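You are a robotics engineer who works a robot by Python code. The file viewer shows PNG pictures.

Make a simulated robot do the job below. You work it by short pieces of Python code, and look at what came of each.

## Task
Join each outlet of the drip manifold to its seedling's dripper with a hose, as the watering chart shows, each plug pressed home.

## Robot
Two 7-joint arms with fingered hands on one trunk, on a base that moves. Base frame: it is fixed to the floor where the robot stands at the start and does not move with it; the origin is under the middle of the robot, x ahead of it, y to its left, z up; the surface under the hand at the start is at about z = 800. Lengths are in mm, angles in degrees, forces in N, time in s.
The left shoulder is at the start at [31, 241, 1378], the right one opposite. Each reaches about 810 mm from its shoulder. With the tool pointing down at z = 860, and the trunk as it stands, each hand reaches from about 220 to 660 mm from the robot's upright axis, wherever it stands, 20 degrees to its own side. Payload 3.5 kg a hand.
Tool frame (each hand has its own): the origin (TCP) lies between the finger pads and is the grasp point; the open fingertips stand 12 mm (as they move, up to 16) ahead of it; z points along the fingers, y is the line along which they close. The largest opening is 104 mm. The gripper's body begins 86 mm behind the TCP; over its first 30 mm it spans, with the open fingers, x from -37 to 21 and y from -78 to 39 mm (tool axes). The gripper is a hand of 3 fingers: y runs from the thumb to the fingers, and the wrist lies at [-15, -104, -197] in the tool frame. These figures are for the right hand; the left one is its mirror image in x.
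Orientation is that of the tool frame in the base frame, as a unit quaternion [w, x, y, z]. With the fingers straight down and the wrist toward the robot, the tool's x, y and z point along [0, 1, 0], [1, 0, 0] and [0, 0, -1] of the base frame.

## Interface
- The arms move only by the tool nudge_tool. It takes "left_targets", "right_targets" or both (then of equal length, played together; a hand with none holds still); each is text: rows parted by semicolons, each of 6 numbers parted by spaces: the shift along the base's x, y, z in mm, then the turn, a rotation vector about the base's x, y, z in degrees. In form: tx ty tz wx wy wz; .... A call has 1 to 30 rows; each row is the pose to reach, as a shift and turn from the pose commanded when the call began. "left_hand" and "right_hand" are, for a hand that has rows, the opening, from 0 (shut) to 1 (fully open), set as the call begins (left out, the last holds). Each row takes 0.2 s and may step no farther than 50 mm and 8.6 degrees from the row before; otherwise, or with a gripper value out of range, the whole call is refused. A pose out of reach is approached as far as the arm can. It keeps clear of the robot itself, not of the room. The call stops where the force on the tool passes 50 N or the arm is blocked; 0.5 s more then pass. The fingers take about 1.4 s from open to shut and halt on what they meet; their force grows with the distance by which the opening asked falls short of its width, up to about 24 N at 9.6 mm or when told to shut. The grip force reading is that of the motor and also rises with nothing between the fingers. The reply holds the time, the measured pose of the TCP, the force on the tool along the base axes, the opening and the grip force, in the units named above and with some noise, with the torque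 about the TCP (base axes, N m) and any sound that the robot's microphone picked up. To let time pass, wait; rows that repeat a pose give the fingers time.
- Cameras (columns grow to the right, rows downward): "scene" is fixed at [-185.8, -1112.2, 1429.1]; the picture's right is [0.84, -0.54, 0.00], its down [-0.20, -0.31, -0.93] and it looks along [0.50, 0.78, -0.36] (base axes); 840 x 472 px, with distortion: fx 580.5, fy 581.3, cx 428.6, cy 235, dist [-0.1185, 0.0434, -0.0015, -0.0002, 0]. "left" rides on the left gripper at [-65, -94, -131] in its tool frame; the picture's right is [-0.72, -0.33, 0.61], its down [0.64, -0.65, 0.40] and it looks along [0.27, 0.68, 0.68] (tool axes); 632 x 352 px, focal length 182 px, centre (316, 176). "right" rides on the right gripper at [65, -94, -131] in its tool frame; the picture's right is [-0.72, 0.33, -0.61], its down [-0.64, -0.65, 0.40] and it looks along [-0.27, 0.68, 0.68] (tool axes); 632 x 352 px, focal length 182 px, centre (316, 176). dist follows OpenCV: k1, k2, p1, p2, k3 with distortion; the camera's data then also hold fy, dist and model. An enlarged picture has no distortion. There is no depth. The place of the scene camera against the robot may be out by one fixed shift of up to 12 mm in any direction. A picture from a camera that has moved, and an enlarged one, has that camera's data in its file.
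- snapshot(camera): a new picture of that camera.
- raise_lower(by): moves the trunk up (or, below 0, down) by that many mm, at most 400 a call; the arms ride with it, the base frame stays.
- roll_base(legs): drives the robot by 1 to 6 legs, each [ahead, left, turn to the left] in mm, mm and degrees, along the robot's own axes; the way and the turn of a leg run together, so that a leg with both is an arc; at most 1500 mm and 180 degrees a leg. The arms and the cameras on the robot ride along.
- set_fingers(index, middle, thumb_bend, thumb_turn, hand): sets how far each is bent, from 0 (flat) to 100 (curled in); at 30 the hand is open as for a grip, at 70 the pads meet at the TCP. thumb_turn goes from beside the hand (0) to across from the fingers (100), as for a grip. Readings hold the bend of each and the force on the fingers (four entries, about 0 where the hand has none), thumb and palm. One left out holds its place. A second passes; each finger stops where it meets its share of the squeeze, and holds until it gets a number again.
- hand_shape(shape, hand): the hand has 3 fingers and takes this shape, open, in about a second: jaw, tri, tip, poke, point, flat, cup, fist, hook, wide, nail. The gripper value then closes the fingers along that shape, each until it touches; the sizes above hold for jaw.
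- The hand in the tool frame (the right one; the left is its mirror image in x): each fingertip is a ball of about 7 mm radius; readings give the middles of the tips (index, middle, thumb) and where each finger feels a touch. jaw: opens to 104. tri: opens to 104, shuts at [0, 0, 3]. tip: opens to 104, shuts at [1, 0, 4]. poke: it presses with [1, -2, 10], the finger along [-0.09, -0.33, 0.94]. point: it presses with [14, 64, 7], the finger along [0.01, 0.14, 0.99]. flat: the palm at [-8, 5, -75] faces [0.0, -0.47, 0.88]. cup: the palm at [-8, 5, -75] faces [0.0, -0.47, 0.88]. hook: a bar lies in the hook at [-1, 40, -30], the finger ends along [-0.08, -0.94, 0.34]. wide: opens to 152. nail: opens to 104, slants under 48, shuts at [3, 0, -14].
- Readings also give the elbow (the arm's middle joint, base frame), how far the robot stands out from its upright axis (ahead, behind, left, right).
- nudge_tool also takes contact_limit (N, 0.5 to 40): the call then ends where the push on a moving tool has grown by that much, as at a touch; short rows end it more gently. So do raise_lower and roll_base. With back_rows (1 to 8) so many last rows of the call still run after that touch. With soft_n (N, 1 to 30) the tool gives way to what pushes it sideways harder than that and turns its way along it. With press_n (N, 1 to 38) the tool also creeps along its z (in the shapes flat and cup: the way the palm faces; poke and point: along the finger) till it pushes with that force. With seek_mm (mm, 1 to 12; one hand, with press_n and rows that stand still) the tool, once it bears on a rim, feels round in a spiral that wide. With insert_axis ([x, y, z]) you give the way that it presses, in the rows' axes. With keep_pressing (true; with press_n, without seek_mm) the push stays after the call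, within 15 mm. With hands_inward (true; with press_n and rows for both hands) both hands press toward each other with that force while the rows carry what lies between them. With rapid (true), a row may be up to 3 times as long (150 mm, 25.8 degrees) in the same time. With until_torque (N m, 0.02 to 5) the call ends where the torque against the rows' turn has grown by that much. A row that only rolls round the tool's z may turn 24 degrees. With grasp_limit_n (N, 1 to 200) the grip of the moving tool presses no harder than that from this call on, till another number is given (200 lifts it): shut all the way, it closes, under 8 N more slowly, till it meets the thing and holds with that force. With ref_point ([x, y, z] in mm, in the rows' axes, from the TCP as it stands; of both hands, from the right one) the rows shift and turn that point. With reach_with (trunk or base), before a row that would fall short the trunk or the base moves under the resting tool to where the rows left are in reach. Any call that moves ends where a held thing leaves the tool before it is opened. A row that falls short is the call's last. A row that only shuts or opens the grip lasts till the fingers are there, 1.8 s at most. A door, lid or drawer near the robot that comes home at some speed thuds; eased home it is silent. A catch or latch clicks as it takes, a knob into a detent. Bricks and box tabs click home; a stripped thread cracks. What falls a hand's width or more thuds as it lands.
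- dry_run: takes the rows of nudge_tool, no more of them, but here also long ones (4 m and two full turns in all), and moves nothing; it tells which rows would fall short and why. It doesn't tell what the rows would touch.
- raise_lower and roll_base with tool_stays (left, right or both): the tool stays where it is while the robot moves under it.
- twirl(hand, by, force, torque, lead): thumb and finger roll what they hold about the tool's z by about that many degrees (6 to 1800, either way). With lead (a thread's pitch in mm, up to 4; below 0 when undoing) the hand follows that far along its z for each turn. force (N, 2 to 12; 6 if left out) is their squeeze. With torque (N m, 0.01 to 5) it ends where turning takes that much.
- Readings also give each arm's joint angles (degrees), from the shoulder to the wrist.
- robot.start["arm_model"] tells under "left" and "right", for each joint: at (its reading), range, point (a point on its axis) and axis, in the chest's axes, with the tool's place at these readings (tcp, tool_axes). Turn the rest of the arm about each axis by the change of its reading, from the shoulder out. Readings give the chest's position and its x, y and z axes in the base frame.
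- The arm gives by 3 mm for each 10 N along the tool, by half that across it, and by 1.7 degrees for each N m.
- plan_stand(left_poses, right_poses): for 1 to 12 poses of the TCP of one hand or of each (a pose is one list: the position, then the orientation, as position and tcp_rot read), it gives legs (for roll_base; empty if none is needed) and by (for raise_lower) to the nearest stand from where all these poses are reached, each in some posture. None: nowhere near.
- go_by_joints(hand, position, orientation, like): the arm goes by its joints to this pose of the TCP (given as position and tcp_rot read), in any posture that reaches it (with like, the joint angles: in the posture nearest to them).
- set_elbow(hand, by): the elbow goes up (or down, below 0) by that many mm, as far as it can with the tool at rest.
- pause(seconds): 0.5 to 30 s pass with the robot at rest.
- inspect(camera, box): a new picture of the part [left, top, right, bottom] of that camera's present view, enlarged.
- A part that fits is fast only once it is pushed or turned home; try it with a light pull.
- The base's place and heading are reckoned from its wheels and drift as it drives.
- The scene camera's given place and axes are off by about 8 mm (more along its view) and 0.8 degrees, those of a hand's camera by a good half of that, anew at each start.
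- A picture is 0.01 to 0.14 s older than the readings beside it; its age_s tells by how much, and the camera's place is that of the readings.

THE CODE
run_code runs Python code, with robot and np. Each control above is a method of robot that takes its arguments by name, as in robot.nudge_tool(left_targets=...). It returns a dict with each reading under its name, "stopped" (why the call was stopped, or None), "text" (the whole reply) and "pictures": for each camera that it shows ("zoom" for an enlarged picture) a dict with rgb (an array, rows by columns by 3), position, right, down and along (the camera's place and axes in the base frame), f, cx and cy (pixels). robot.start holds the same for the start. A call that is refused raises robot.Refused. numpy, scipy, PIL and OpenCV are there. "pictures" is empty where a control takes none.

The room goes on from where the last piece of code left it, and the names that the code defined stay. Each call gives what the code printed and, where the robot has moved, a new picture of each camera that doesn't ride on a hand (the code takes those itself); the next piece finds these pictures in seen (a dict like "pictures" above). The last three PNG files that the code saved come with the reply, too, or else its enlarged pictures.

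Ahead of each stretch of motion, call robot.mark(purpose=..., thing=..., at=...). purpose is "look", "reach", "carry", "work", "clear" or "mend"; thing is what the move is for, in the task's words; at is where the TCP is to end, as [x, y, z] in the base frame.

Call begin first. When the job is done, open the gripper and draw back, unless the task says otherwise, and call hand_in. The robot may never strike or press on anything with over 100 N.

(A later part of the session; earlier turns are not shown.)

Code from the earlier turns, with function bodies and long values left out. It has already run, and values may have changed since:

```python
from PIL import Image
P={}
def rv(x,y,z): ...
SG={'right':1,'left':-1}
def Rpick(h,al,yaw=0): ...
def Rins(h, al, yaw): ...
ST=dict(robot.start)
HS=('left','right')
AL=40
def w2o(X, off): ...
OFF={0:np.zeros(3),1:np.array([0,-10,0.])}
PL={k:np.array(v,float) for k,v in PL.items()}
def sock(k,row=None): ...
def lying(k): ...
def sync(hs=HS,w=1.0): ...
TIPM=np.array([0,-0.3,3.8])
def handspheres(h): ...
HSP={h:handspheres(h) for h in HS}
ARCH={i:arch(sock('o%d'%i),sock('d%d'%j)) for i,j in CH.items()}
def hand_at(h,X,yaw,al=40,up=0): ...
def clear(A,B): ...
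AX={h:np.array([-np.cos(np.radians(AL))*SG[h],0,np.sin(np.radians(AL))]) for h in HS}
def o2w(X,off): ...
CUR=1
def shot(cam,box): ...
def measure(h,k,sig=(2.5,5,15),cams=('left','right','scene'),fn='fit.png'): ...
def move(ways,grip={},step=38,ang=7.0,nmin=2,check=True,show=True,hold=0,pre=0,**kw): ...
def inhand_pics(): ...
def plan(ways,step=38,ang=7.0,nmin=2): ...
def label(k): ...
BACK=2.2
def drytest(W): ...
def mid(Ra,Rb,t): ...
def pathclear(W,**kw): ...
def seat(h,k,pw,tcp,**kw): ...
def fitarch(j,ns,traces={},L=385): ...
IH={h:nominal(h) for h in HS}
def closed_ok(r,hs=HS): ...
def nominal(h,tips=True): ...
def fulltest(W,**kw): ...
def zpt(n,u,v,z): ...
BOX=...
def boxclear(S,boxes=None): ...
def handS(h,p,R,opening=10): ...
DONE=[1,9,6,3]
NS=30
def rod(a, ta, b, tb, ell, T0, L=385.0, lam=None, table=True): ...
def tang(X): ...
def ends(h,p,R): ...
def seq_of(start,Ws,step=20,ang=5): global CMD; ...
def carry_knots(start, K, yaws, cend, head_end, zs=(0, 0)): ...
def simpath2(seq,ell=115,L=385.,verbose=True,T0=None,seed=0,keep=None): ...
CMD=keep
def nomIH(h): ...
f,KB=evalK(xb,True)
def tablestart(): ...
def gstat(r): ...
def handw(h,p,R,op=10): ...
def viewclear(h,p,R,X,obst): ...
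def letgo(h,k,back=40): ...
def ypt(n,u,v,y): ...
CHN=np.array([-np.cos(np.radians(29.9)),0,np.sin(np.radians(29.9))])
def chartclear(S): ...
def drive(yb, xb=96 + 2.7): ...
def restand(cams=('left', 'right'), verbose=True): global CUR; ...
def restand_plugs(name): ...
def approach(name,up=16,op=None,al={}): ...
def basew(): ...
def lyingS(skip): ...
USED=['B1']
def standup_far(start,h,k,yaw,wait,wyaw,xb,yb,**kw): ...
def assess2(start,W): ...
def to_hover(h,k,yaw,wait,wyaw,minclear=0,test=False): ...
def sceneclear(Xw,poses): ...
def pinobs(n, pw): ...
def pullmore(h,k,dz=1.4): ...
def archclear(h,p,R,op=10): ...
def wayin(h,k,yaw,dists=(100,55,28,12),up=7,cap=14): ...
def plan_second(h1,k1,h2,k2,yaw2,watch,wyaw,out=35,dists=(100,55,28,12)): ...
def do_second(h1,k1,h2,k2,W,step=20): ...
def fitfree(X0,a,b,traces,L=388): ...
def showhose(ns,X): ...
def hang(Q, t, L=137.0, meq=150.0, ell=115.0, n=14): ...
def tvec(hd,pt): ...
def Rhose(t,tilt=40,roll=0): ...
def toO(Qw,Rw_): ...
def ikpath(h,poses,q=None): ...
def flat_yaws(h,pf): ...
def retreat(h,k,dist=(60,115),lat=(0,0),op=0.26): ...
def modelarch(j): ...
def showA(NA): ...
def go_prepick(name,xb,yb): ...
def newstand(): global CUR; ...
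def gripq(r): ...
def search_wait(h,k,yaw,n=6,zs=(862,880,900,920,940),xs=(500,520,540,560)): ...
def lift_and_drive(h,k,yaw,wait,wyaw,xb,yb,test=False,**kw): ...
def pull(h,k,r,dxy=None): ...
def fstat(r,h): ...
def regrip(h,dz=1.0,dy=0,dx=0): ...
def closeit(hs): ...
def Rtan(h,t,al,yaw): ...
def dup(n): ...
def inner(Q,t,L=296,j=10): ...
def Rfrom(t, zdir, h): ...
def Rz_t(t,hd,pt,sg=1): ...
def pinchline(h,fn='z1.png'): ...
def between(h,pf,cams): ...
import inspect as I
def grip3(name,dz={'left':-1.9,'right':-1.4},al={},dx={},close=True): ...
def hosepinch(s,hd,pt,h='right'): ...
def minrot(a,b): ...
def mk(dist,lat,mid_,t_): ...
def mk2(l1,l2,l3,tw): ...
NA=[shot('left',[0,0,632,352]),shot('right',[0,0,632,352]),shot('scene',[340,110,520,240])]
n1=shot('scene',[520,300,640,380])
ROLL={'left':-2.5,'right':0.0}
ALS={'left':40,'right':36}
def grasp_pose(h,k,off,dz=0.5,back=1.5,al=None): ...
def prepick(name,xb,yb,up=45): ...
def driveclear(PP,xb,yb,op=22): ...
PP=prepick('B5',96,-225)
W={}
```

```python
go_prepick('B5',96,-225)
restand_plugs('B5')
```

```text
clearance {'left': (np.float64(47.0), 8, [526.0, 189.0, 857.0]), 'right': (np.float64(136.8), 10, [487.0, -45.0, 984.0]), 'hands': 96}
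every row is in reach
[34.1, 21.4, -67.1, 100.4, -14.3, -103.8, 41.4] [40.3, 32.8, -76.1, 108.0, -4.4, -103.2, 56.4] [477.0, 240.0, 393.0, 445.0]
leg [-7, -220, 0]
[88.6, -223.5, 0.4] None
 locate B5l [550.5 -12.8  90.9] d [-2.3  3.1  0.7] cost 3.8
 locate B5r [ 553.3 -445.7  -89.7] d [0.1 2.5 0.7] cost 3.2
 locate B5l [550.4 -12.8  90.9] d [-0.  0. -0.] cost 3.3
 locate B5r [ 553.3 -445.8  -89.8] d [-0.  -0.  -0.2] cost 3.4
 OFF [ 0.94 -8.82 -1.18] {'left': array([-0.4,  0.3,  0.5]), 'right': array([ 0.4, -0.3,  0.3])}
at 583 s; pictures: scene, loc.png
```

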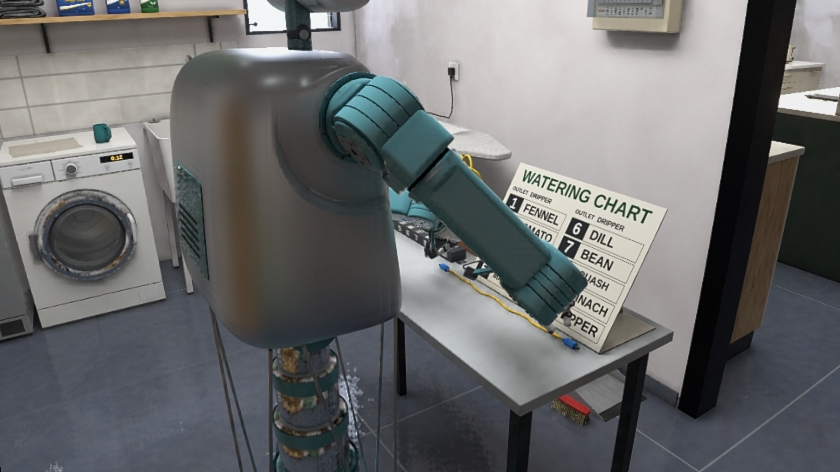

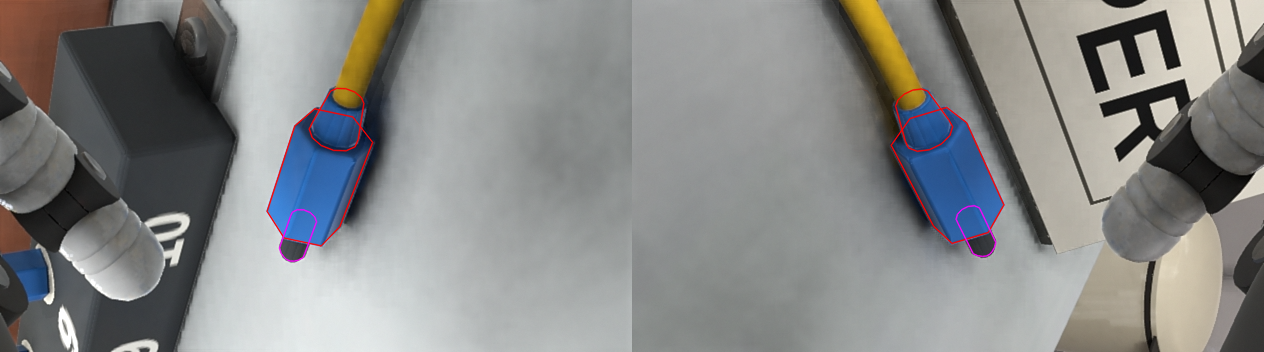

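```python
USED.append('B5')
for h in HS:
    g=grasp_pose(h,'B5'+h[0],OFF[CUR],dz=0,back=BACK)
    for up in (0,16,30):
        S=handw(h,g[0]+[0,0,up],g[1],19);print(h,up,round(chartclear(S),1),round(boxclear(S,BOX[:2])),round(min(clear(S,ARCH[j]) for j in (8,9,10))),end='; ')
print()
approach('B5',op=0.185)
gstat(ST);print(ST['left_joint angles'],ST['right_joint angles'],ST['left_fingertips'],ST['right_fingertips'])
```

```text
left 0 13.1 27 63; left 16 20.3 27 64; left 30 26.7 28 66; right 0 1.8 318 349; right 16 9.8 319 349; right 30 16.7 321 349; 
 locate B5l [553.6 -16.   90.9] d [ 1.2 -0.5  0.2] cost 7.6
 locate B5r [ 554.1 -447.7  -89.8] d [0.5 0.9 0.2] cost 6.6
left meas-cmd [ 1.6 -0.1 -0. ] [ 0.7 -0.5 -0.1]
right meas-cmd [ 0.9  0.4 -0.1] [ 0.3 -1.2  0.2]
  [('l', [549.0, -28.5, 828.0], 0.0, 0.0, None, [0.2, 0.2, 0.2]), ('r', [540.8, -453.1, 828.5], 0.0, 0.1, None, [-0.2, 0.2, -0.6])]
[35.5, 17.6, -66.4, 88.4, -14.2, -96.3, 42.7] [40.7, 29.9, -75.7, 97.2, -4.6, -95.2, 56.0] [[0.3, 16.0, 3.7], [7.6, -4.3, -46.3], [-0.4, -18.8, 3.9]] [[0.3, 16.3, 3.8], [-9.0, -4.1, -47.8], [0.1, -17.3, 2.6]]
at 584 s; pictures: scene, loc.png
```

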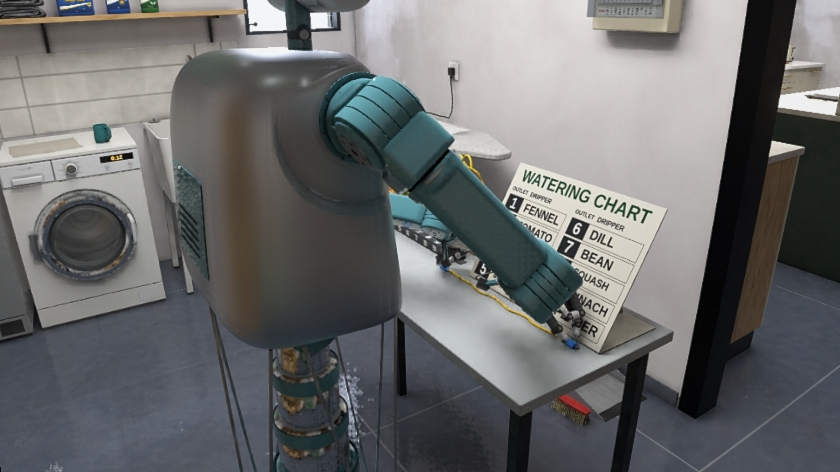

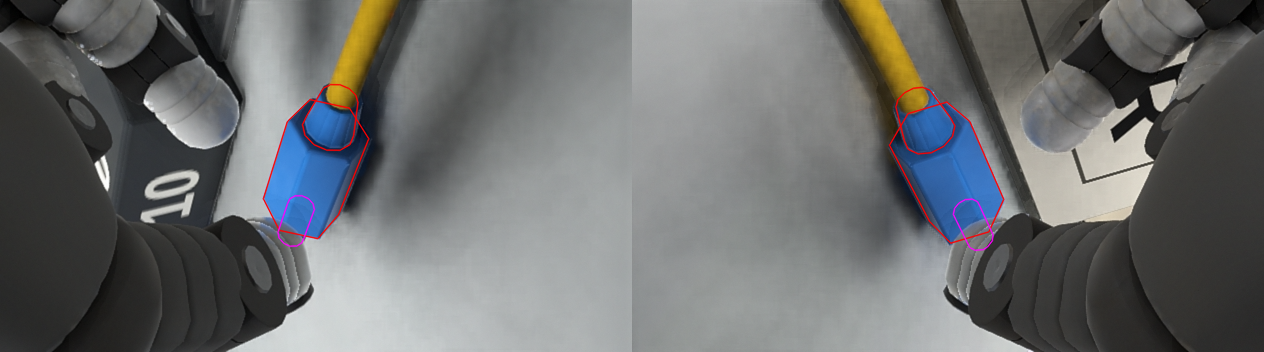

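```python
def standup_sym(st,x=505,z=878,chord=186,yaws={'left':55,'right':48},shift=(-24,0)):
    pin={g:st[g][0]+st[g][1]@TIPM for g in HS};c0=np.linalg.norm((pin['left']-pin['right'])[:2]);m0=(pin['left']+pin['right'])/2
    K=[tuple(k) for k in KB];K[-1]=K[-1][:3]+(chord/c0,1,1)
    W=carry_knots(st,K,yaws,np.array([x,m0[1],z]),OFF[CUR][2])
    for i in range(len(K)-1):
        s=min(1,(i+1)/3)*(1-K[i][4])
        for g in HS: W[g][i]=(W[g][i][0]+np.r_[shift,0]*s,W[g][i][1])
    return {g:[(st[g][0]+[-0.5,0,1.5],st[g][1])]+W[g] for g in HS}
st={h:grasp_pose(h,'B5'+h[0],OFF[CUR],dz=-0.5,back=BACK) for h in HS}
WA=standup_sym(st)
seq=seq_of(st,[WA],6,3)
for h in HS: print(h,'chart',[round(chartclear(handw(h,*s[h],12))) for s in seq][:30:2],'box',round(min(boxclear(handw(h,*s[h]),BOX[:2]) for s in seq)),'low',round(min((handw(h,*s[h])[:,2]-HSP[h][:,3]).min() for s in seq),1))
L=np.linalg.norm(ends('right',*st['right'])[0]-ends('left',*st['left'])[0]);o=simpath2(seq_of(st,[WA],10,4),115,L+2,verbose=False);print('peak',abs(o[:,0]).max(),abs(o[:,2]).max(),'hands',round(min(clear(handS('left',*s['left']),handS('right',*s['right'])) for s in seq)))
print(drytest(WA),{h:o2w(WA[h][-1][0],OFF[CUR])[0].round() for h in HS})
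driveclear({h:WA[h][-1] for h in HS},96,450,12)
for h in HS:
    qs=ikpath(h,[st[h]]+[s[h] for s in seq]);print(h,qs[-1].round(),qs.min(0).round(),qs.max(0).round())
```

```text
left chart [13, 15, 18, 21, 23, 24, 24, 25, 25, 25, 25, 25, 26, 27, 30] box 29 low 799.2
right chart [3, 6, 11, 14, 17, 21, 23, 26, 28, 29, 30, 30, 30, 31, 31] box 309 low 799.7
peak 7.6346987728166855 7.4458804028403875 hands 107
every row is in reach {'left': array([ 512., -137.,  880.]), 'right': array([ 512., -328.,  880.])}
left arches/chart/manifold [84. 76. 71.]
right arches/chart/manifold [87. 76. 71.]
left [ -7.  16. -33. 116. -24. -46. 100.] [ -7.  15. -70.  85. -24. -98.  44.] [ 35.  36. -33. 117.   9. -46. 100.]
right [ -4.  27. -40. 119. -32. -55. 121.] [ -4.  27. -77.  94. -32. -93.  57.] [ 40.  56. -40. 120.  22. -34. 121.]
at 584 s; pictures: scene
```

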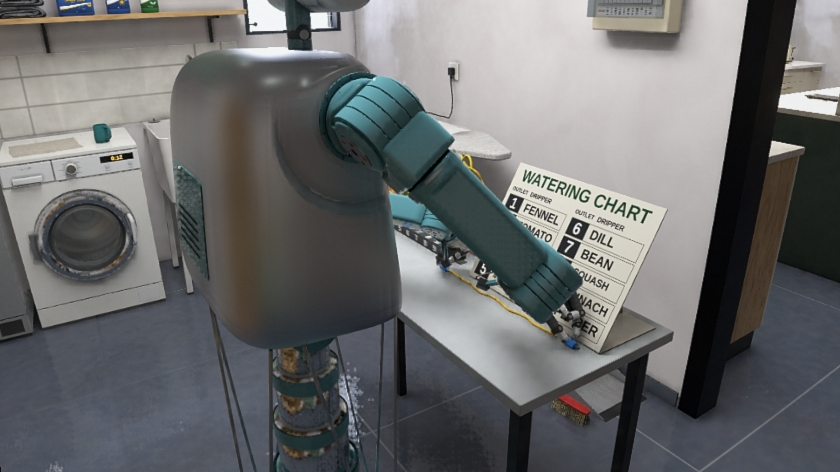

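```python
q=grip3('B5',dz={'left':-0.4,'right':-0.8},dx={'left':0.6});inhand_pics()
```

```text
down [('left', [550.3, -29.9, 811.7], 3.9, 4.6, 0.0), ('right', [539.8, -453.3, 811.3], 3.5, 2.2, 0.8)]
 grip [('left', 10.5, 23.9, 21.1, [-1.3, 11.4, 3.5], [0.1, -10.3, 2.4]), ('right', 9.8, 23.0, 21.6, [1.7, 11.8, 4.2], [-0.1, -10.6, 2.6])]
  [('l', [550.4, -29.7, 811.8], 23.9, 21.1, [[-0.6, 9.2, 5.4], None, [-1.2, -7.2, 3.3]], [0.2, 0.4, 4.5]), ('r', [540.0, -453.2, 811.4], 23.0, 21.6, [[1.2, 8.8, 3.8], None, [0.0, -6.9, 2.9]], [0.3, 0.2, 3.4])]
 quality {'left': np.True_, 'right': np.True_} [[66.0, 100.0, 66.0, 100.0], [66.0, 100.0, 66.0, 100.0]]
at 588 s; pictures: scene, ih.png
```

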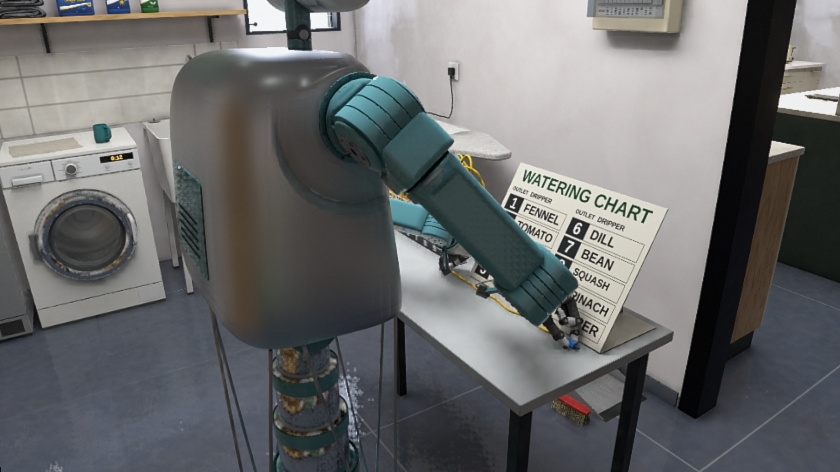

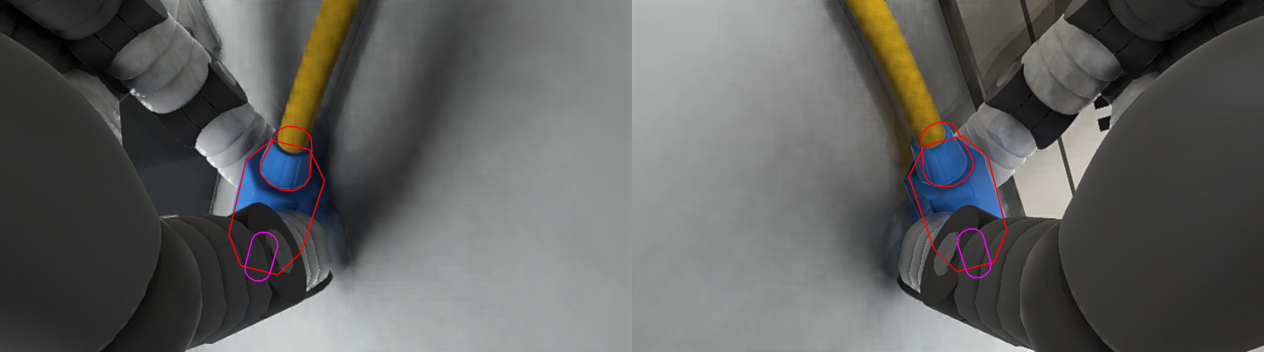

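```python
st=tablestart();WA=standup_sym(st)
for stp,an in ((22,7.5),(26,7.7),(32,7.9),(36,8.2)):
    n=len(plan(WA,stp,an)['left'])
    if n<=30: break
t_=fulltest(WA,step=stp,ang=an);print(t_,n);assert 'short' not in t_
robot.mark(purpose='carry',thing='hose to '+label('d1'),at=(w2o(sock('d1'),OFF[CUR])[0]+[0,0,34]).round().tolist())
r=move(WA,step=stp,ang=an,show=False);gstat(r);closed_ok(r)
if r['bad'] or min(r[g+'_finger forces'][i] for g in HS for i in (0,4))<8.5: print('CHECK GRIP')
else:
    r=drive(450,96);gstat(r);closed_ok(r);restand();print(basew(),{g:o2w(CMD[g][0],OFF[CUR])[0].round() for g in HS})
inhand_pics()
```

```text
every row is in reach 26
  [('l', [507.5, -146.2, 881.9], 8.8, 8.6, [[-0.4, 7.8, 4.4], None, [-1.0, -6.6, 2.9]], [-0.1, 0.3, 0.1]), ('r', [502.1, -336.8, 879.9], 10.0, 9.9, [[1.5, 7.9, 4.4], None, [0.9, -6.9, 2.5]], [0.7, -0.2, -1.1])]
 grip [('left', 11.5, 8.8, 8.6, [-1.1, 11.8, 4.0], [-0.6, -12.2, 2.5]), ('right', 11.8, 10.0, 9.9, [1.7, 11.8, 4.2], [-1.0, -12.6, 3.0])]
leg [17, 675, 0]
[99.5, 455.5, 0.3] None
  [('l', [520.5, 530.9, 880.8], 9.2, 9.2, [[-0.9, 8.1, 3.6], None, [-0.6, -6.1, 2.7]], [1.0, 0.7, -0.1]), ('r', [513.2, 340.5, 880.6], 9.2, 9.1, [[0.8, 7.6, 3.9], None, [0.8, -6.5, 2.9]], [-0.8, -0.5, -0.3])]
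 grip [('left', 11.6, 9.2, 9.2, [-1.1, 11.8, 4.0], [-0.6, -12.2, 2.5]), ('right', 11.7, 9.2, 9.1, [-0.6, 13.3, 4.8], [-0.8, -11.4, 3.0])]
 stand 11 [ 0.94 -8.82 -1.18] rings [] rms 0.00
 stand 11 [ 0.94 -8.82 -1.18] rings [] rms 0.00
 stand 11 [ 0.94 -8.82 -1.18] rings [] rms 0.00
[ 94.25936386 453.95671086   0.        ] {'left': array([514., 539., 882.]), 'right': array([510., 348., 881.])}
at 597 s; pictures: scene, ih.png
```

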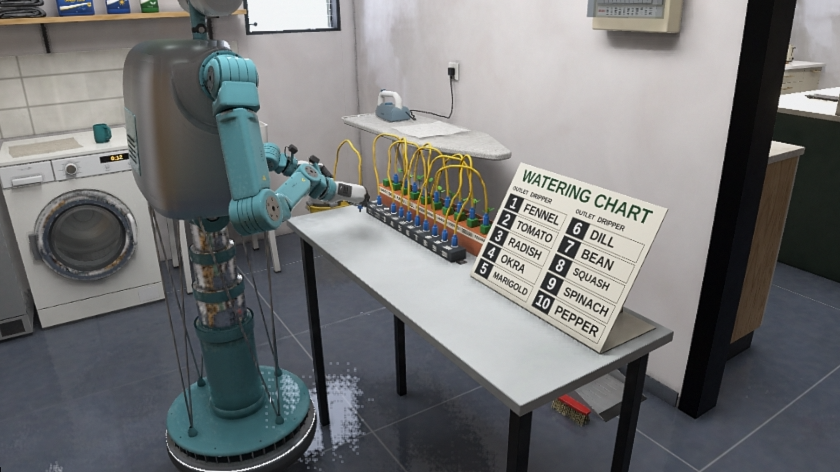

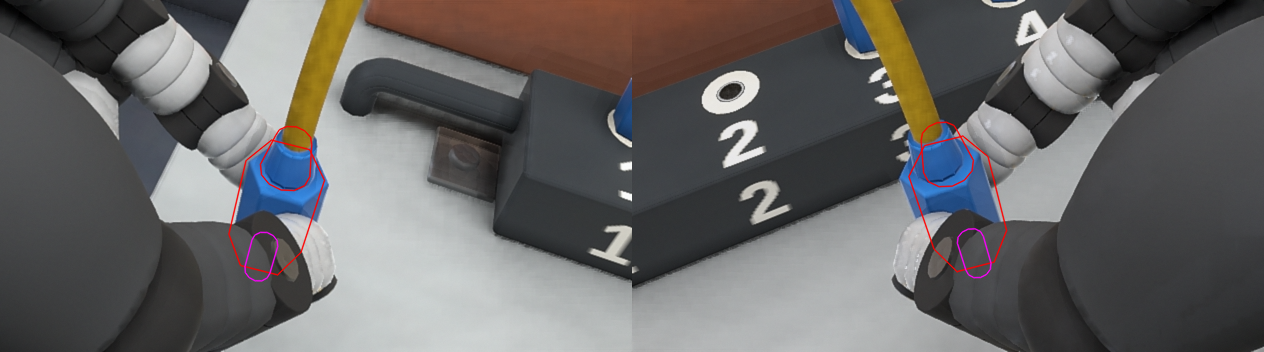

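```python
nz=sorted([n for n in P if n[0]=='r' and n[1:].isdigit()],key=lambda n:int(n[1:]))[-1]
Xo=np.array(zpt(nz,99,92,830.9));d=Xo-sock('o2');print(nz,Xo.round(1),d.round(1))
OFF[CUR]=OFF[CUR]+np.r_[(rv(0,0,OFF[CUR][2])@d)[:2],0];print(np.array(zpt(nz,99,92,830.9)).round(1))
G=restand();print(basew(),{g:o2w(CMD[g][0],OFF[CUR])[0].round() for g in HS})
NA=[shot('left',[0,0,632,352]),shot('right',[0,0,632,352]),shot('scene',[300,110,480,240])];showA(NA)
```

```text
r1502 [623.3 394.9 830.9] [  0.3 -16.4   0. ]
[623.1 411.3 830.9]
 stand 12 [  2.81 -24.54  -1.32] rings ['lo2', 'rd1', 'ro2'] rms 0.41
 stand 12 [  2.81 -24.54  -1.32] rings ['lo2', 'rd1', 'ro2'] rms 0.41
 stand 12 [  2.81 -24.54  -1.32] rings ['lo2', 'rd1', 'ro2'] rms 0.41
[ 91.53778634 468.40138388   0.        ] {'left': array([511., 554., 882.]), 'right': array([507., 363., 881.])}
at 597 s; pictures: a1.png, a2.png
```

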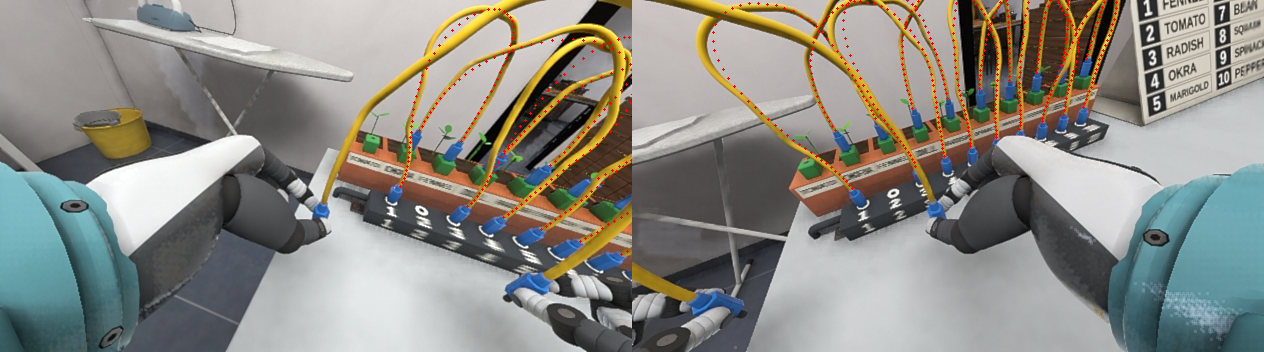

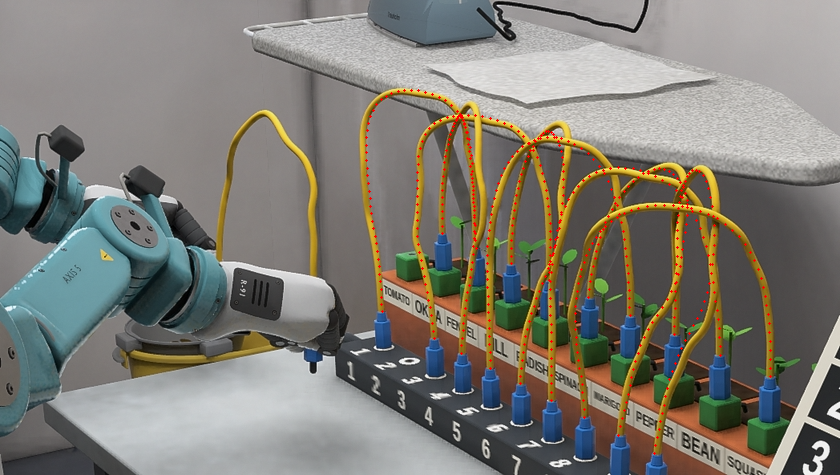

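```python
fitarch(1,NA,L=392);fitarch(3,NA,L=392);showA(NA)
off=OFF[CUR]
for y in (40,50,55,60,70):
    S=hand_at('left',sock('d1'),y,up=2);print('d1 left',y,[(j,round(clear(S,ARCH[j]))) for j in (1,3)],round(boxclear(S,BOX[:2]+BOX[13:])))
for y in (0,5,10,15,20):
    S=hand_at('right',sock('o2'),y,up=2);print('o2 right',y,[(j,round(clear(S,ARCH[j]))) for j in (1,3,4)])
for h in HS: IH[h]=nominal(h)
pwl,tl,_=measure('left','d1',cams=('left','right'),fn='z1.png');pwr,tr_,_=measure('right','o2',cams=('left','right','scene'),fn='z2.png')
```

```text
1 41.9 [[623, 457, 863], [624, 465, 899], [626, 479, 933], [628, 491, 968], [632, 499, 1003], [641, 493, 1038], [656, 464, 1054], [671, 432, 1048], [682, 410, 1021], [686, 400, 986], [685, 396, 950]]
3 43.1 [[623, 365, 863], [623, 371, 899], [621, 380, 934], [618, 386, 970], [621, 386, 1007], [637, 378, 1038], [662, 356, 1052], [679, 326, 1044], [687, 300, 1019], [687, 287, 985], [685, 280, 950]]
d1 left 40 [(1, 11), (3, 87)] 6
d1 left 50 [(1, 20), (3, 105)] 5
d1 left 55 [(1, 24), (3, 114)] 4
d1 left 60 [(1, 28), (3, 123)] 4
d1 left 70 [(1, 37), (3, 129)] 2
o2 right 0 [(1, 12), (3, 19), (4, 55)]
o2 right 5 [(1, 15), (3, 16), (4, 51)]
o2 right 10 [(1, 17), (3, 13), (4, 47)]
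o2 right 15 [(1, 18), (3, 9), (4, 43)]
o2 right 20 [(1, 19), (3, 6), (4, 40)]
 reg left [0.0, 0.2, -0.1, -0.1, 0.0, 0.0] 2 0.05
 reg right [-0.4, -0.3, 0.3, 0.1, -0.0, -0.1] 4 0.29
 fit d [-1.4 -1.  -0.8  0.3 -1.1  3.9] sd [0.1 0.1 0.2 0.4 1.  2.2] cost 22.9 [('l1522', 90), ('r1528', 90)]
 tip-socket [-173.2    39.02  -39.  ] axis tilt [-1.1 -0.4]
 in hand [ 1.8 -1.9  5.9] [ 0.77  -0.02   0.638] tcp [520.6 531.8 881.9] cmd [520.6 531.8 881.9]
 reg left [0.0, 0.2, -0.1, -0.1, 0.0, 0.0] 2 0.05
 reg right [-0.4, -0.3, 0.4, 0.1, -0.0, -0.1] 4 0.3
 reg scene [-0.0, -0.0, -0.0, 0.0, -0.0, 0.0] 1 0.0
 fit d [ 0.8  1.5  1.2 -3.5 -2.6 -5.8] sd [0.1 0.1 0.1 0.4 0.6 2.3] cost 17.6 [('l1534', 90), ('r1540', 90), ('s1546', 39)]
 tip-socket [-113.86  -45.01   24.77] axis tilt [-4.2 -1.2]
 in hand [0.8 0.6 6. ] [-0.804 -0.043  0.592] tcp [512.5 340.9 881.4] cmd [512.5 340.9 881.4]
at 597 s; pictures: a2.png, z1.png, z2.png
```

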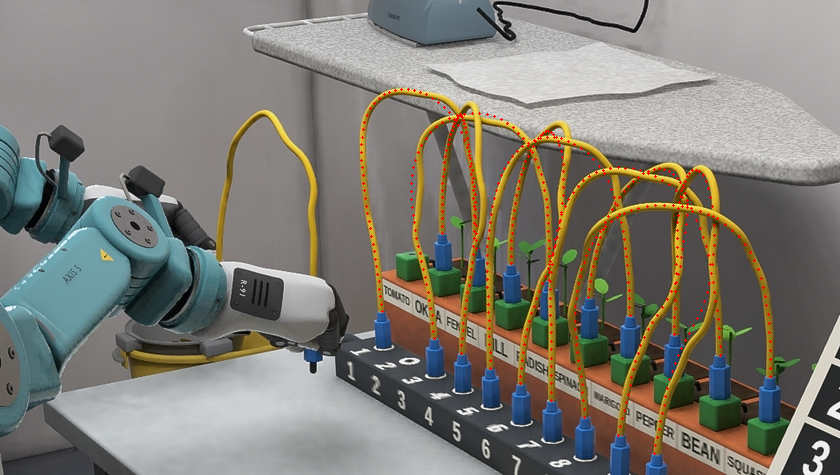

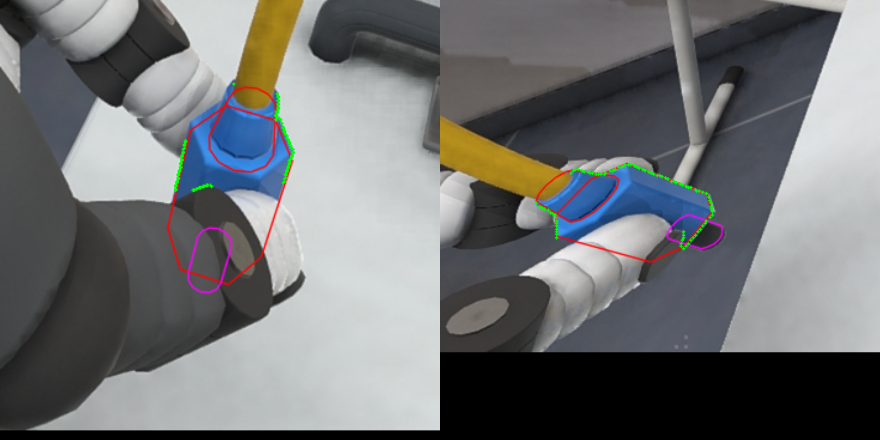

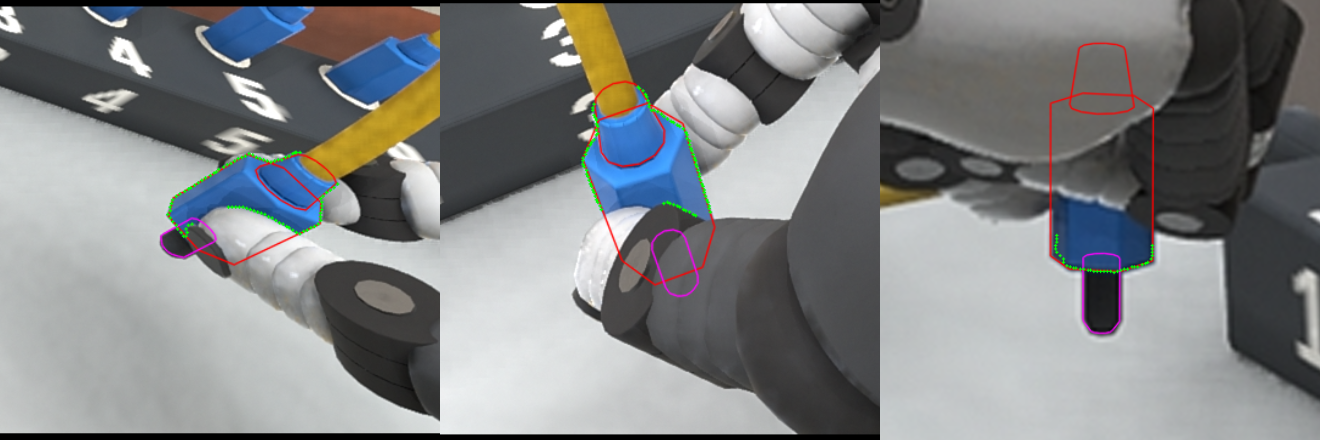

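```python
YL=54;w2=wayin('left','d1',YL,dists=(60,28,12));cl=CMD['left'];cr=CMD['right'];X=sock('d1')+[0,0,8]
for wait,wy in (((548,392,868),40),((545,385,890),42),((550,380,880),38)):
    Rw=rv(0,0,off[2])@Rins('right',AL,wy);wp=w2o(wait,off)[0]-Rw@TIPM
    m=cl[0]+(w2[0][0]-cl[0])*[0.55,0.8,0.8]
    W={'left':[(m,mid(cl[1],w2[0][1],0.6))]+w2,'right':[(cr[0]+(wp-cr[0])*s,mid(cr[1],Rw,s)) for s in (0.45,0.75,0.9,0.97,1)]}
    pathclear(W);print(fulltest(W,step=16),'boxes',round(min(boxclear(handw('left',*q),BOX[:2]+BOX[13:]) for q in plan(W,12,3)['left'])))
    print(' view',viewclear('right',wp,Rw,w2o(X,off)[0],[handS('left',*w2[-1])]+[np.c_[w2o(ARCH[j][:,:3],off),ARCH[j][:,3]] for j in (1,3)]),sceneclear(X,{'right':(wp,Rw),'left':w2[-1]}))
    a=np.array(wait)+[0,0,18];b=sock('d1')+[0,0,50];tt_=np.linspace(0,1,NS+1)[:,None]
    Xr,T,Ma,Mb,lam=rod(a,np.array([0,0,1.]),b,np.array([0,0,-1.]),120,tang(a+(b-a)*(1-np.cos(np.pi*tt_))/2+np.array([0,0,150])*np.sin(np.pi*tt_))[0],L=395)
    print(' arch',Xr[::5].round().astype(int).tolist(),round(clear(np.c_[Xr,np.full(len(Xr),2.5)],ARCH[1])))
print([o2w(w[0],off)[0].round().tolist() for w in W['left']])
```

```text
s 60 lat 0 clr 61;  s 28 lat 0 clr 37;  s 12 lat 0 clr 26;
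 clearance {'left': (np.float64(19.2), 1, [692.0, 489.0, 928.0]), 'right': (np.float64(59.2), 3, [552.0, 367.0, 870.0]), 'hands': 118}
every row is in reach boxes 3
 view (40, 278, [13, 10, 96]) {'right': 54, 'left': 15}
 arch [[548, 392, 886], [547, 391, 952], [559, 401, 1015], [595, 433, 1058], [643, 475, 1055], [676, 504, 1008], [684, 511, 943]] -1
 clearance {'left': (np.float64(19.2), 1, [692.0, 489.0, 928.0]), 'right': (np.float64(60.0), 3, [549.0, 360.0, 892.0]), 'hands': 122}
every row is in reach boxes 3
 view (38, 294, [12, 7, 91]) {'right': 45, 'left': 15}
 arch [[545, 385, 908], [546, 386, 974], [562, 401, 1035], [602, 437, 1071], [648, 479, 1060], [677, 505, 1008], [684, 511, 943]] 5
 clearance {'left': (np.float64(19.2), 1, [692.0, 489.0, 928.0]), 'right': (np.float64(55.4), 3, [554.0, 355.0, 882.0]), 'hands': 117}
every row is in reach boxes 3
 view (42, 283, [12, 7, 91]) {'right': 46, 'left': 15}
 arch [[550, 380, 898], [551, 380, 964], [565, 394, 1026], [601, 430, 1065], [647, 475, 1057], [677, 504, 1008], [684, 511, 943]] 2
[[586.0, 561.0, 924.0], [647.0, 563.0, 935.0], [667.0, 538.0, 935.0], [676.0, 525.0, 935.0], [683.0, 515.0, 928.0]]
at 597 s; pictures: scene
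```

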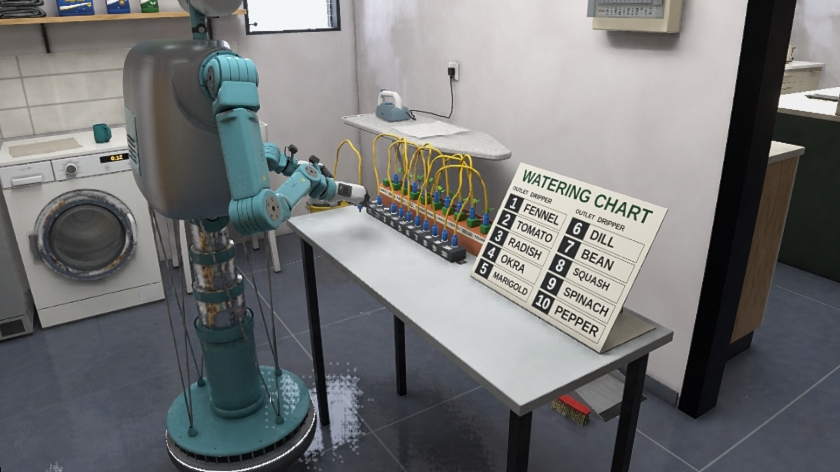

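```python
wait=(547,394,880);wy=40
Rw=rv(0,0,off[2])@Rins('right',AL,wy);wp=w2o(wait,off)[0]-Rw@TIPM;m=cl[0]+(w2[0][0]-cl[0])*[0.55,0.8,0.8]
W={'left':[(m,mid(cl[1],w2[0][1],0.6))]+w2,'right':[(cr[0]+(wp-cr[0])*s,mid(cr[1],Rw,s)) for s in (0.45,0.75,0.9,0.97,1)]}
t_=fulltest(W,step=16);assert 'short' not in t_
robot.mark(purpose='carry',thing='hose plug to '+label('d1'),at=w2[-1][0].round().tolist())
r=move(W,step=16,show=False);gstat(r);sync(w=0.5)
if not r['bad']: pw,tcp,ns=measure('left','d1')
```

```text
[('l', [691.2, 489.5, 928.7], 9.4, 9.1, [[-0.8, 7.9, 4.2], None, [-1.5, -7.6, 2.7]], [0.6, -0.2, 0.4]), ('r', [551.8, 368.9, 881.6], 9.4, 9.2, [[1.2, 8.1, 3.9], None, [0.2, -6.9, 3.8]], [-0.1, 0.2, 0.0])]
 reg left [0.0, 0.0, 0.0, 0.0, 0.0, 0.0] 0 0.0
 reg right [-0.1, -0.3, -0.3, 0.1, -0.1, -0.0] 5 0.42
 reg scene [0.0, -0.1, -0.0, 0.0, 0.0, 0.0] 1 0.0
 fit d [ 1.2  0.3  0.6  0.4 -0.6  0.1] sd [0.2 0.1 0.1 0.4 1.1 2.7] cost 25.2 [('l1547', 90), ('r1553', 90), ('s1559', 45)]
 tip-socket [-0.42  0.56  7.23] axis tilt [-0.8  0.2]
 in hand [ 1.1 -0.7  5.9] [ 0.774 -0.029  0.632] tcp [691.  488.8 927.7] cmd [691.7 488.7 927.8]
at 601 s; pictures: scene, fit.png
```

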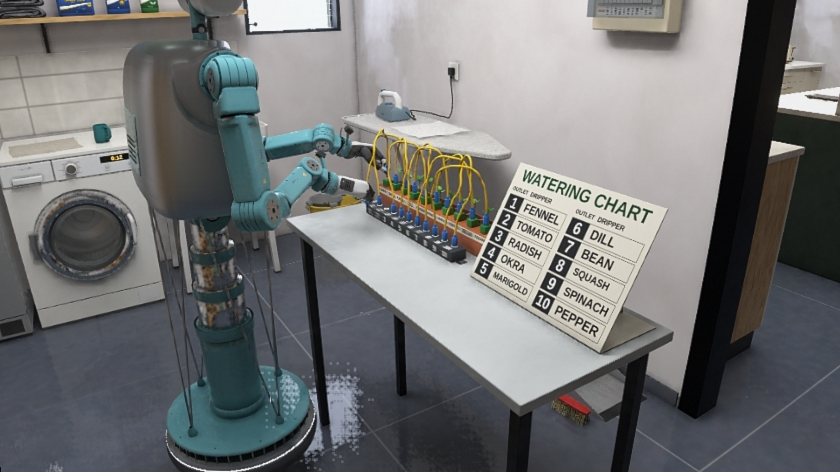

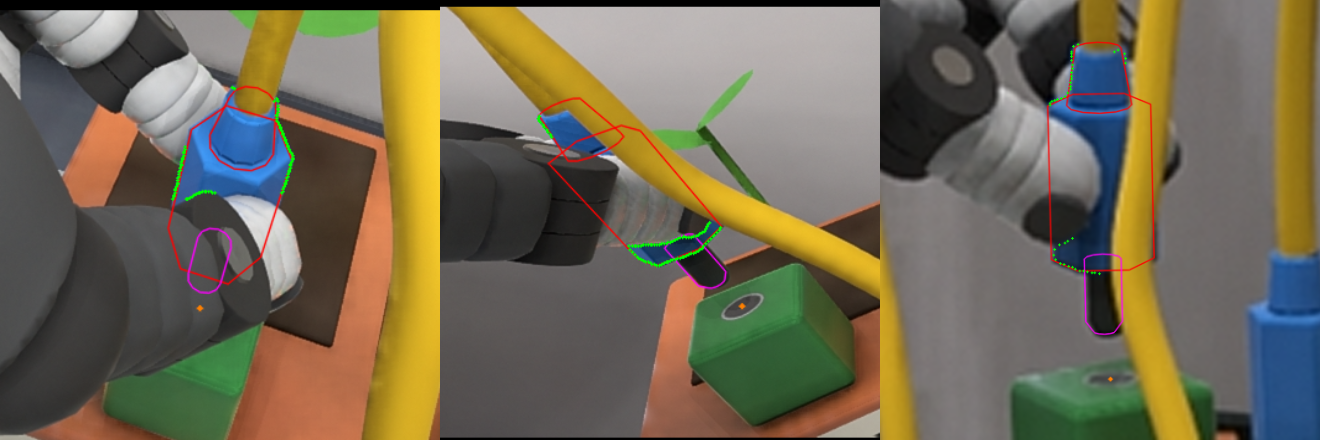

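```python
good,pw,tcp,r=seat('left','d1',pw,tcp);gstat(r);print(r.get('left_mean force'))
```

```text
! heard: snap
 press left d1 snap True F [-0.4, 3.7, 13.7] z 905.9 cmd 898.1 None
 pull F [-1.2, 1.1, -1.7] z 908.8 []
 reg left [0.0, 0.0, 0.0, 0.0, 0.0, 0.0] 0 0.0
 reg right [-0.2, -0.3, 0.0, 0.1, -0.1, 0.0] 2 0.08
 reg scene [0.0, -0.1, -0.0, 0.0, 0.0, 0.0] 1 0.0
 fit d [ 0.2 -0.5  0.3  2.4  1.1 -4.5] sd [0.2 0.1 0.1 0.4 0.9 2.6] cost 22.6 [('l1560', 90), ('r1566', 90), ('s1572', 44)]
 tip-socket [  0.22   0.42 -10.65] axis tilt [-0.5  2.3]
 in hand [ 0.6 -0.8  6.1] [ 0.8   -0.009  0.599] tcp [691.3 488.4 909.4] cmd [691.3 488.1 909.6]
 SEATED
  [('l', [691.4, 488.0, 908.8], 20.3, 19.6, [[-1.6, 7.5, 3.5], None, [-1.1, -7.5, 3.8]], [-1.2, 1.1, -1.7]), ('r', [551.8, 370.3, 881.0], 9.4, 9.3, [[1.1, 7.7, 3.6], None, [-0.3, -7.1, 4.0]], [-0.3, -0.4, 0.1])]
None
at 605 s; pictures: scene, fit.png
```

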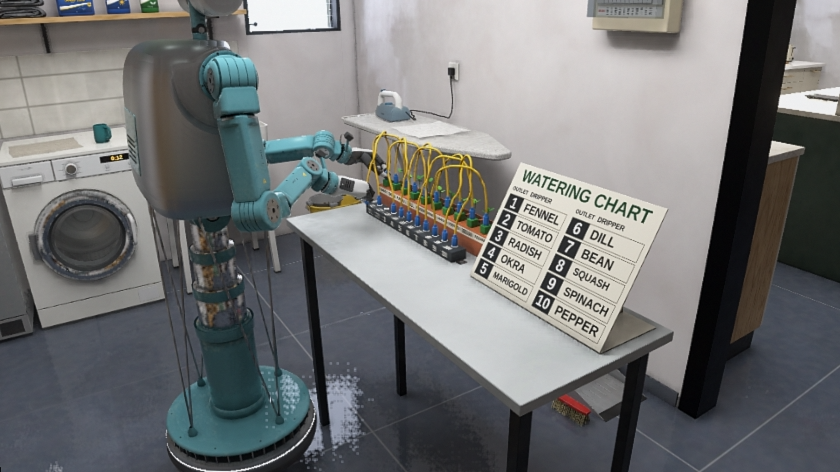

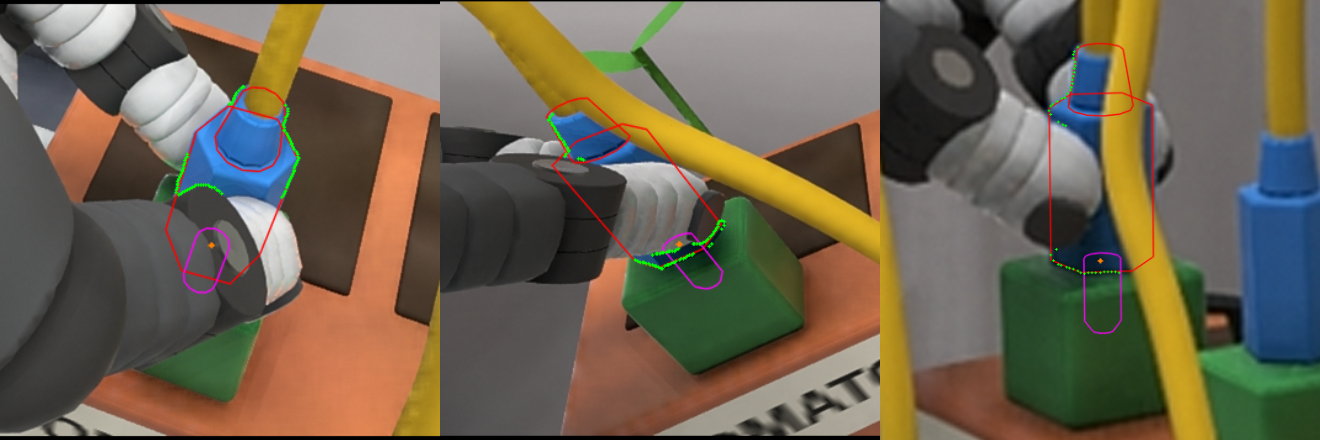

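```python
for watch,wy in (((535,585,875),58),((520,590,870),58)):
    W=plan_second('left','d1','right','o2',7,watch,wy,out=30,dists=(55,28,12))
    print([o2w(w[0],off)[0].round().tolist() for w in W['right']],[o2w(w[0],off)[0].round().tolist() for w in W['left'][:2]])
    S=[handw('left',*q,26) for q in plan(W,10,3)['left']];print(' left boxes',round(min(boxclear(s,BOX[:2]+BOX[13:]) for s in S[4:])))
```

```text
s 55 lat 0 clr 52;  s 28 lat 0 clr 32;  s 12 lat 0 clr 24;
 clearance {'left': (np.float64(25.0), 1, [690.0, 490.0, 912.0]), 'right': (np.float64(17.0), 3, [624.0, 386.0, 863.0]), 'hands': 39}
every row is in reach
 view (37, 314, [2, 67, 27, 219, 122, 64, 87, 150, 241, 329, 287]) scene {'left': 197, 'right': 12}
 chart 412 boxes 22
[[550.0, 396.0, 878.0], [563.0, 406.0, 870.0], [590.0, 409.0, 870.0], [606.0, 410.0, 870.0], [618.0, 411.0, 863.0]] [[645.0, 563.0, 935.0], [535.0, 585.0, 875.0]]
 left boxes 33
  s 55 lat 0 clr 52;  s 28 lat 0 clr 32;  s 12 lat 0 clr 24;
 clearance {'left': (np.float64(25.0), 1, [690.0, 490.0, 912.0]), 'right': (np.float64(17.0), 3, [624.0, 386.0, 863.0]), 'hands': 43}
every row is in reach
 view (37, 324, [4, 69, 28, 220, 123, 65, 88, 150, 242, 330, 288]) scene {'left': 207, 'right': 12}
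 chart 412 boxes 22
[[550.0, 396.0, 878.0], [563.0, 406.0, 870.0], [590.0, 409.0, 870.0], [606.0, 410.0, 870.0], [618.0, 411.0, 863.0]] [[645.0, 563.0, 935.0], [520.0, 590.0, 870.0]]
 left boxes 32
at 605 s; pictures: scene
```

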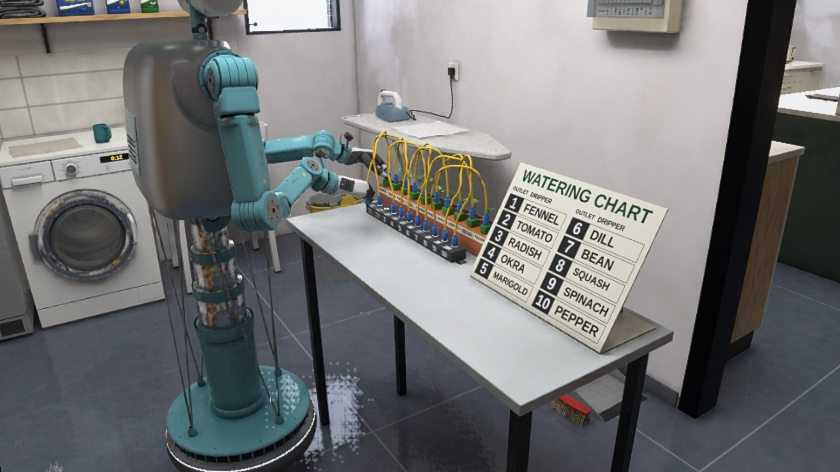

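```python
pw,tcp,ns=do_second('left','d1','right','o2',W,step=18)
```

```text
! stopped in row 10 (right hand): the held thing left the tool; the commanded pose is now the measured one
  [('l', [561.5, 563.2, 891.1], 0.1, 0.1, None, [-0.4, 0.2, 0.1]), ('r', [564.0, 380.1, 871.5], 0.0, 0.0, None, [0.0, -0.2, 0.7])]
 reg left [0.1, 0.1, -0.1, -0.0, 0.0, 0.0] 2 0.03
 reg right [-0.8, 0.2, -0.2, -0.1, -0.2, 0.0] 3 0.42
 reg scene [0.0, -0.1, -0.0, 0.0, 0.0, 0.0] 1 0.0
 fit d [ -4.6   3.1  -6.    0.3  -1.6 -11.3] sd [ 1.3  2.   1.9  4.4  5.  13.3] cost 7.6 [('l1573', 14)]
 tip-socket [-66.2   -5.14   9.37] axis tilt [-1.5  1.7]
 in hand [-6.  -3.9  6.7] [-0.803 -0.071  0.591] tcp [563.1 378.  871.8] cmd [563.1 378.  871.8]
at 613 s; pictures: scene, fit.png
```

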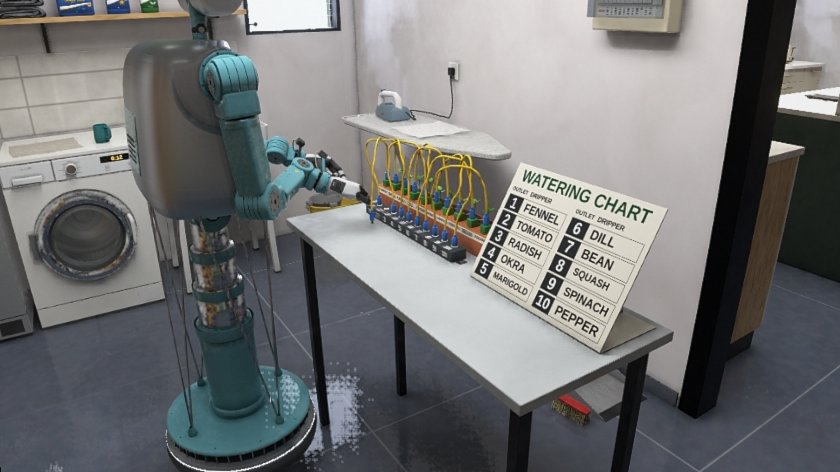

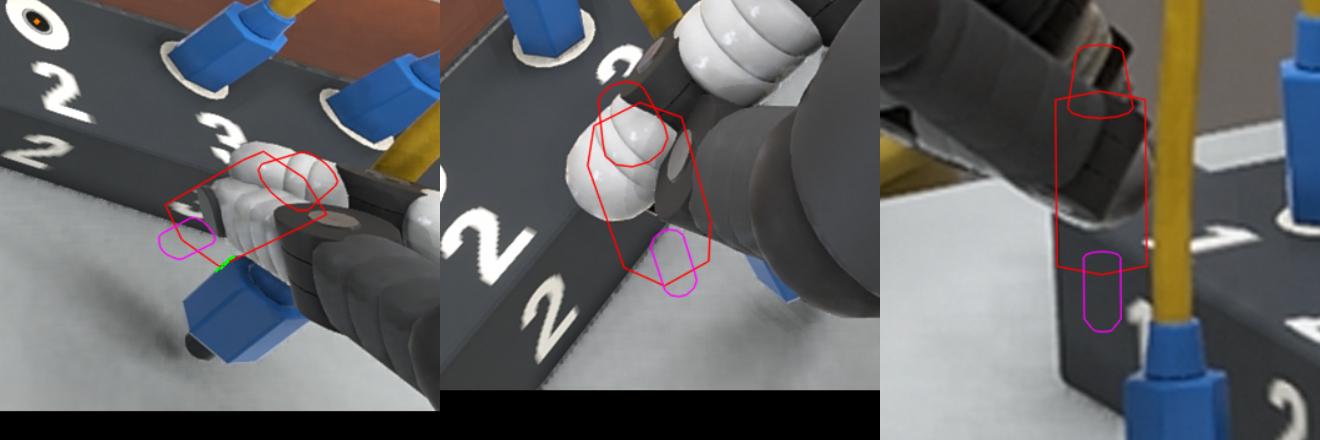

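```python
NL=shot('left',[0,0,632,352]);NR=shot('right',[0,0,632,352]);NS_=shot('scene',[310,120,450,240])
Image.fromarray(np.hstack([P[NL]['rgb'],P[NR]['rgb']])).save('t1.png');Image.fromarray(np.asarray(P[NS_]['rgb'])).save('t2.png')
for h in HS: print(h,o2w(CMD[h][0],OFF[CUR])[0].round(),np.degrees([np.arctan2(CMD[h][1][1,2],CMD[h][1][0,2]),np.arcsin(CMD[h][1][2,2])]).round(),ST[h+'_joint angles'])
```

```text
left [551. 587. 892.] [-57. -40.] [4.3, 27.0, -36.3, 113.2, -14.0, -45.4, 105.1]
right [557. 402. 872.] [ 13. -37.] [7.3, -0.4, -46.3, 93.0, -59.0, -80.9, 142.7]
at 613 s; pictures: t1.png, t2.png
```

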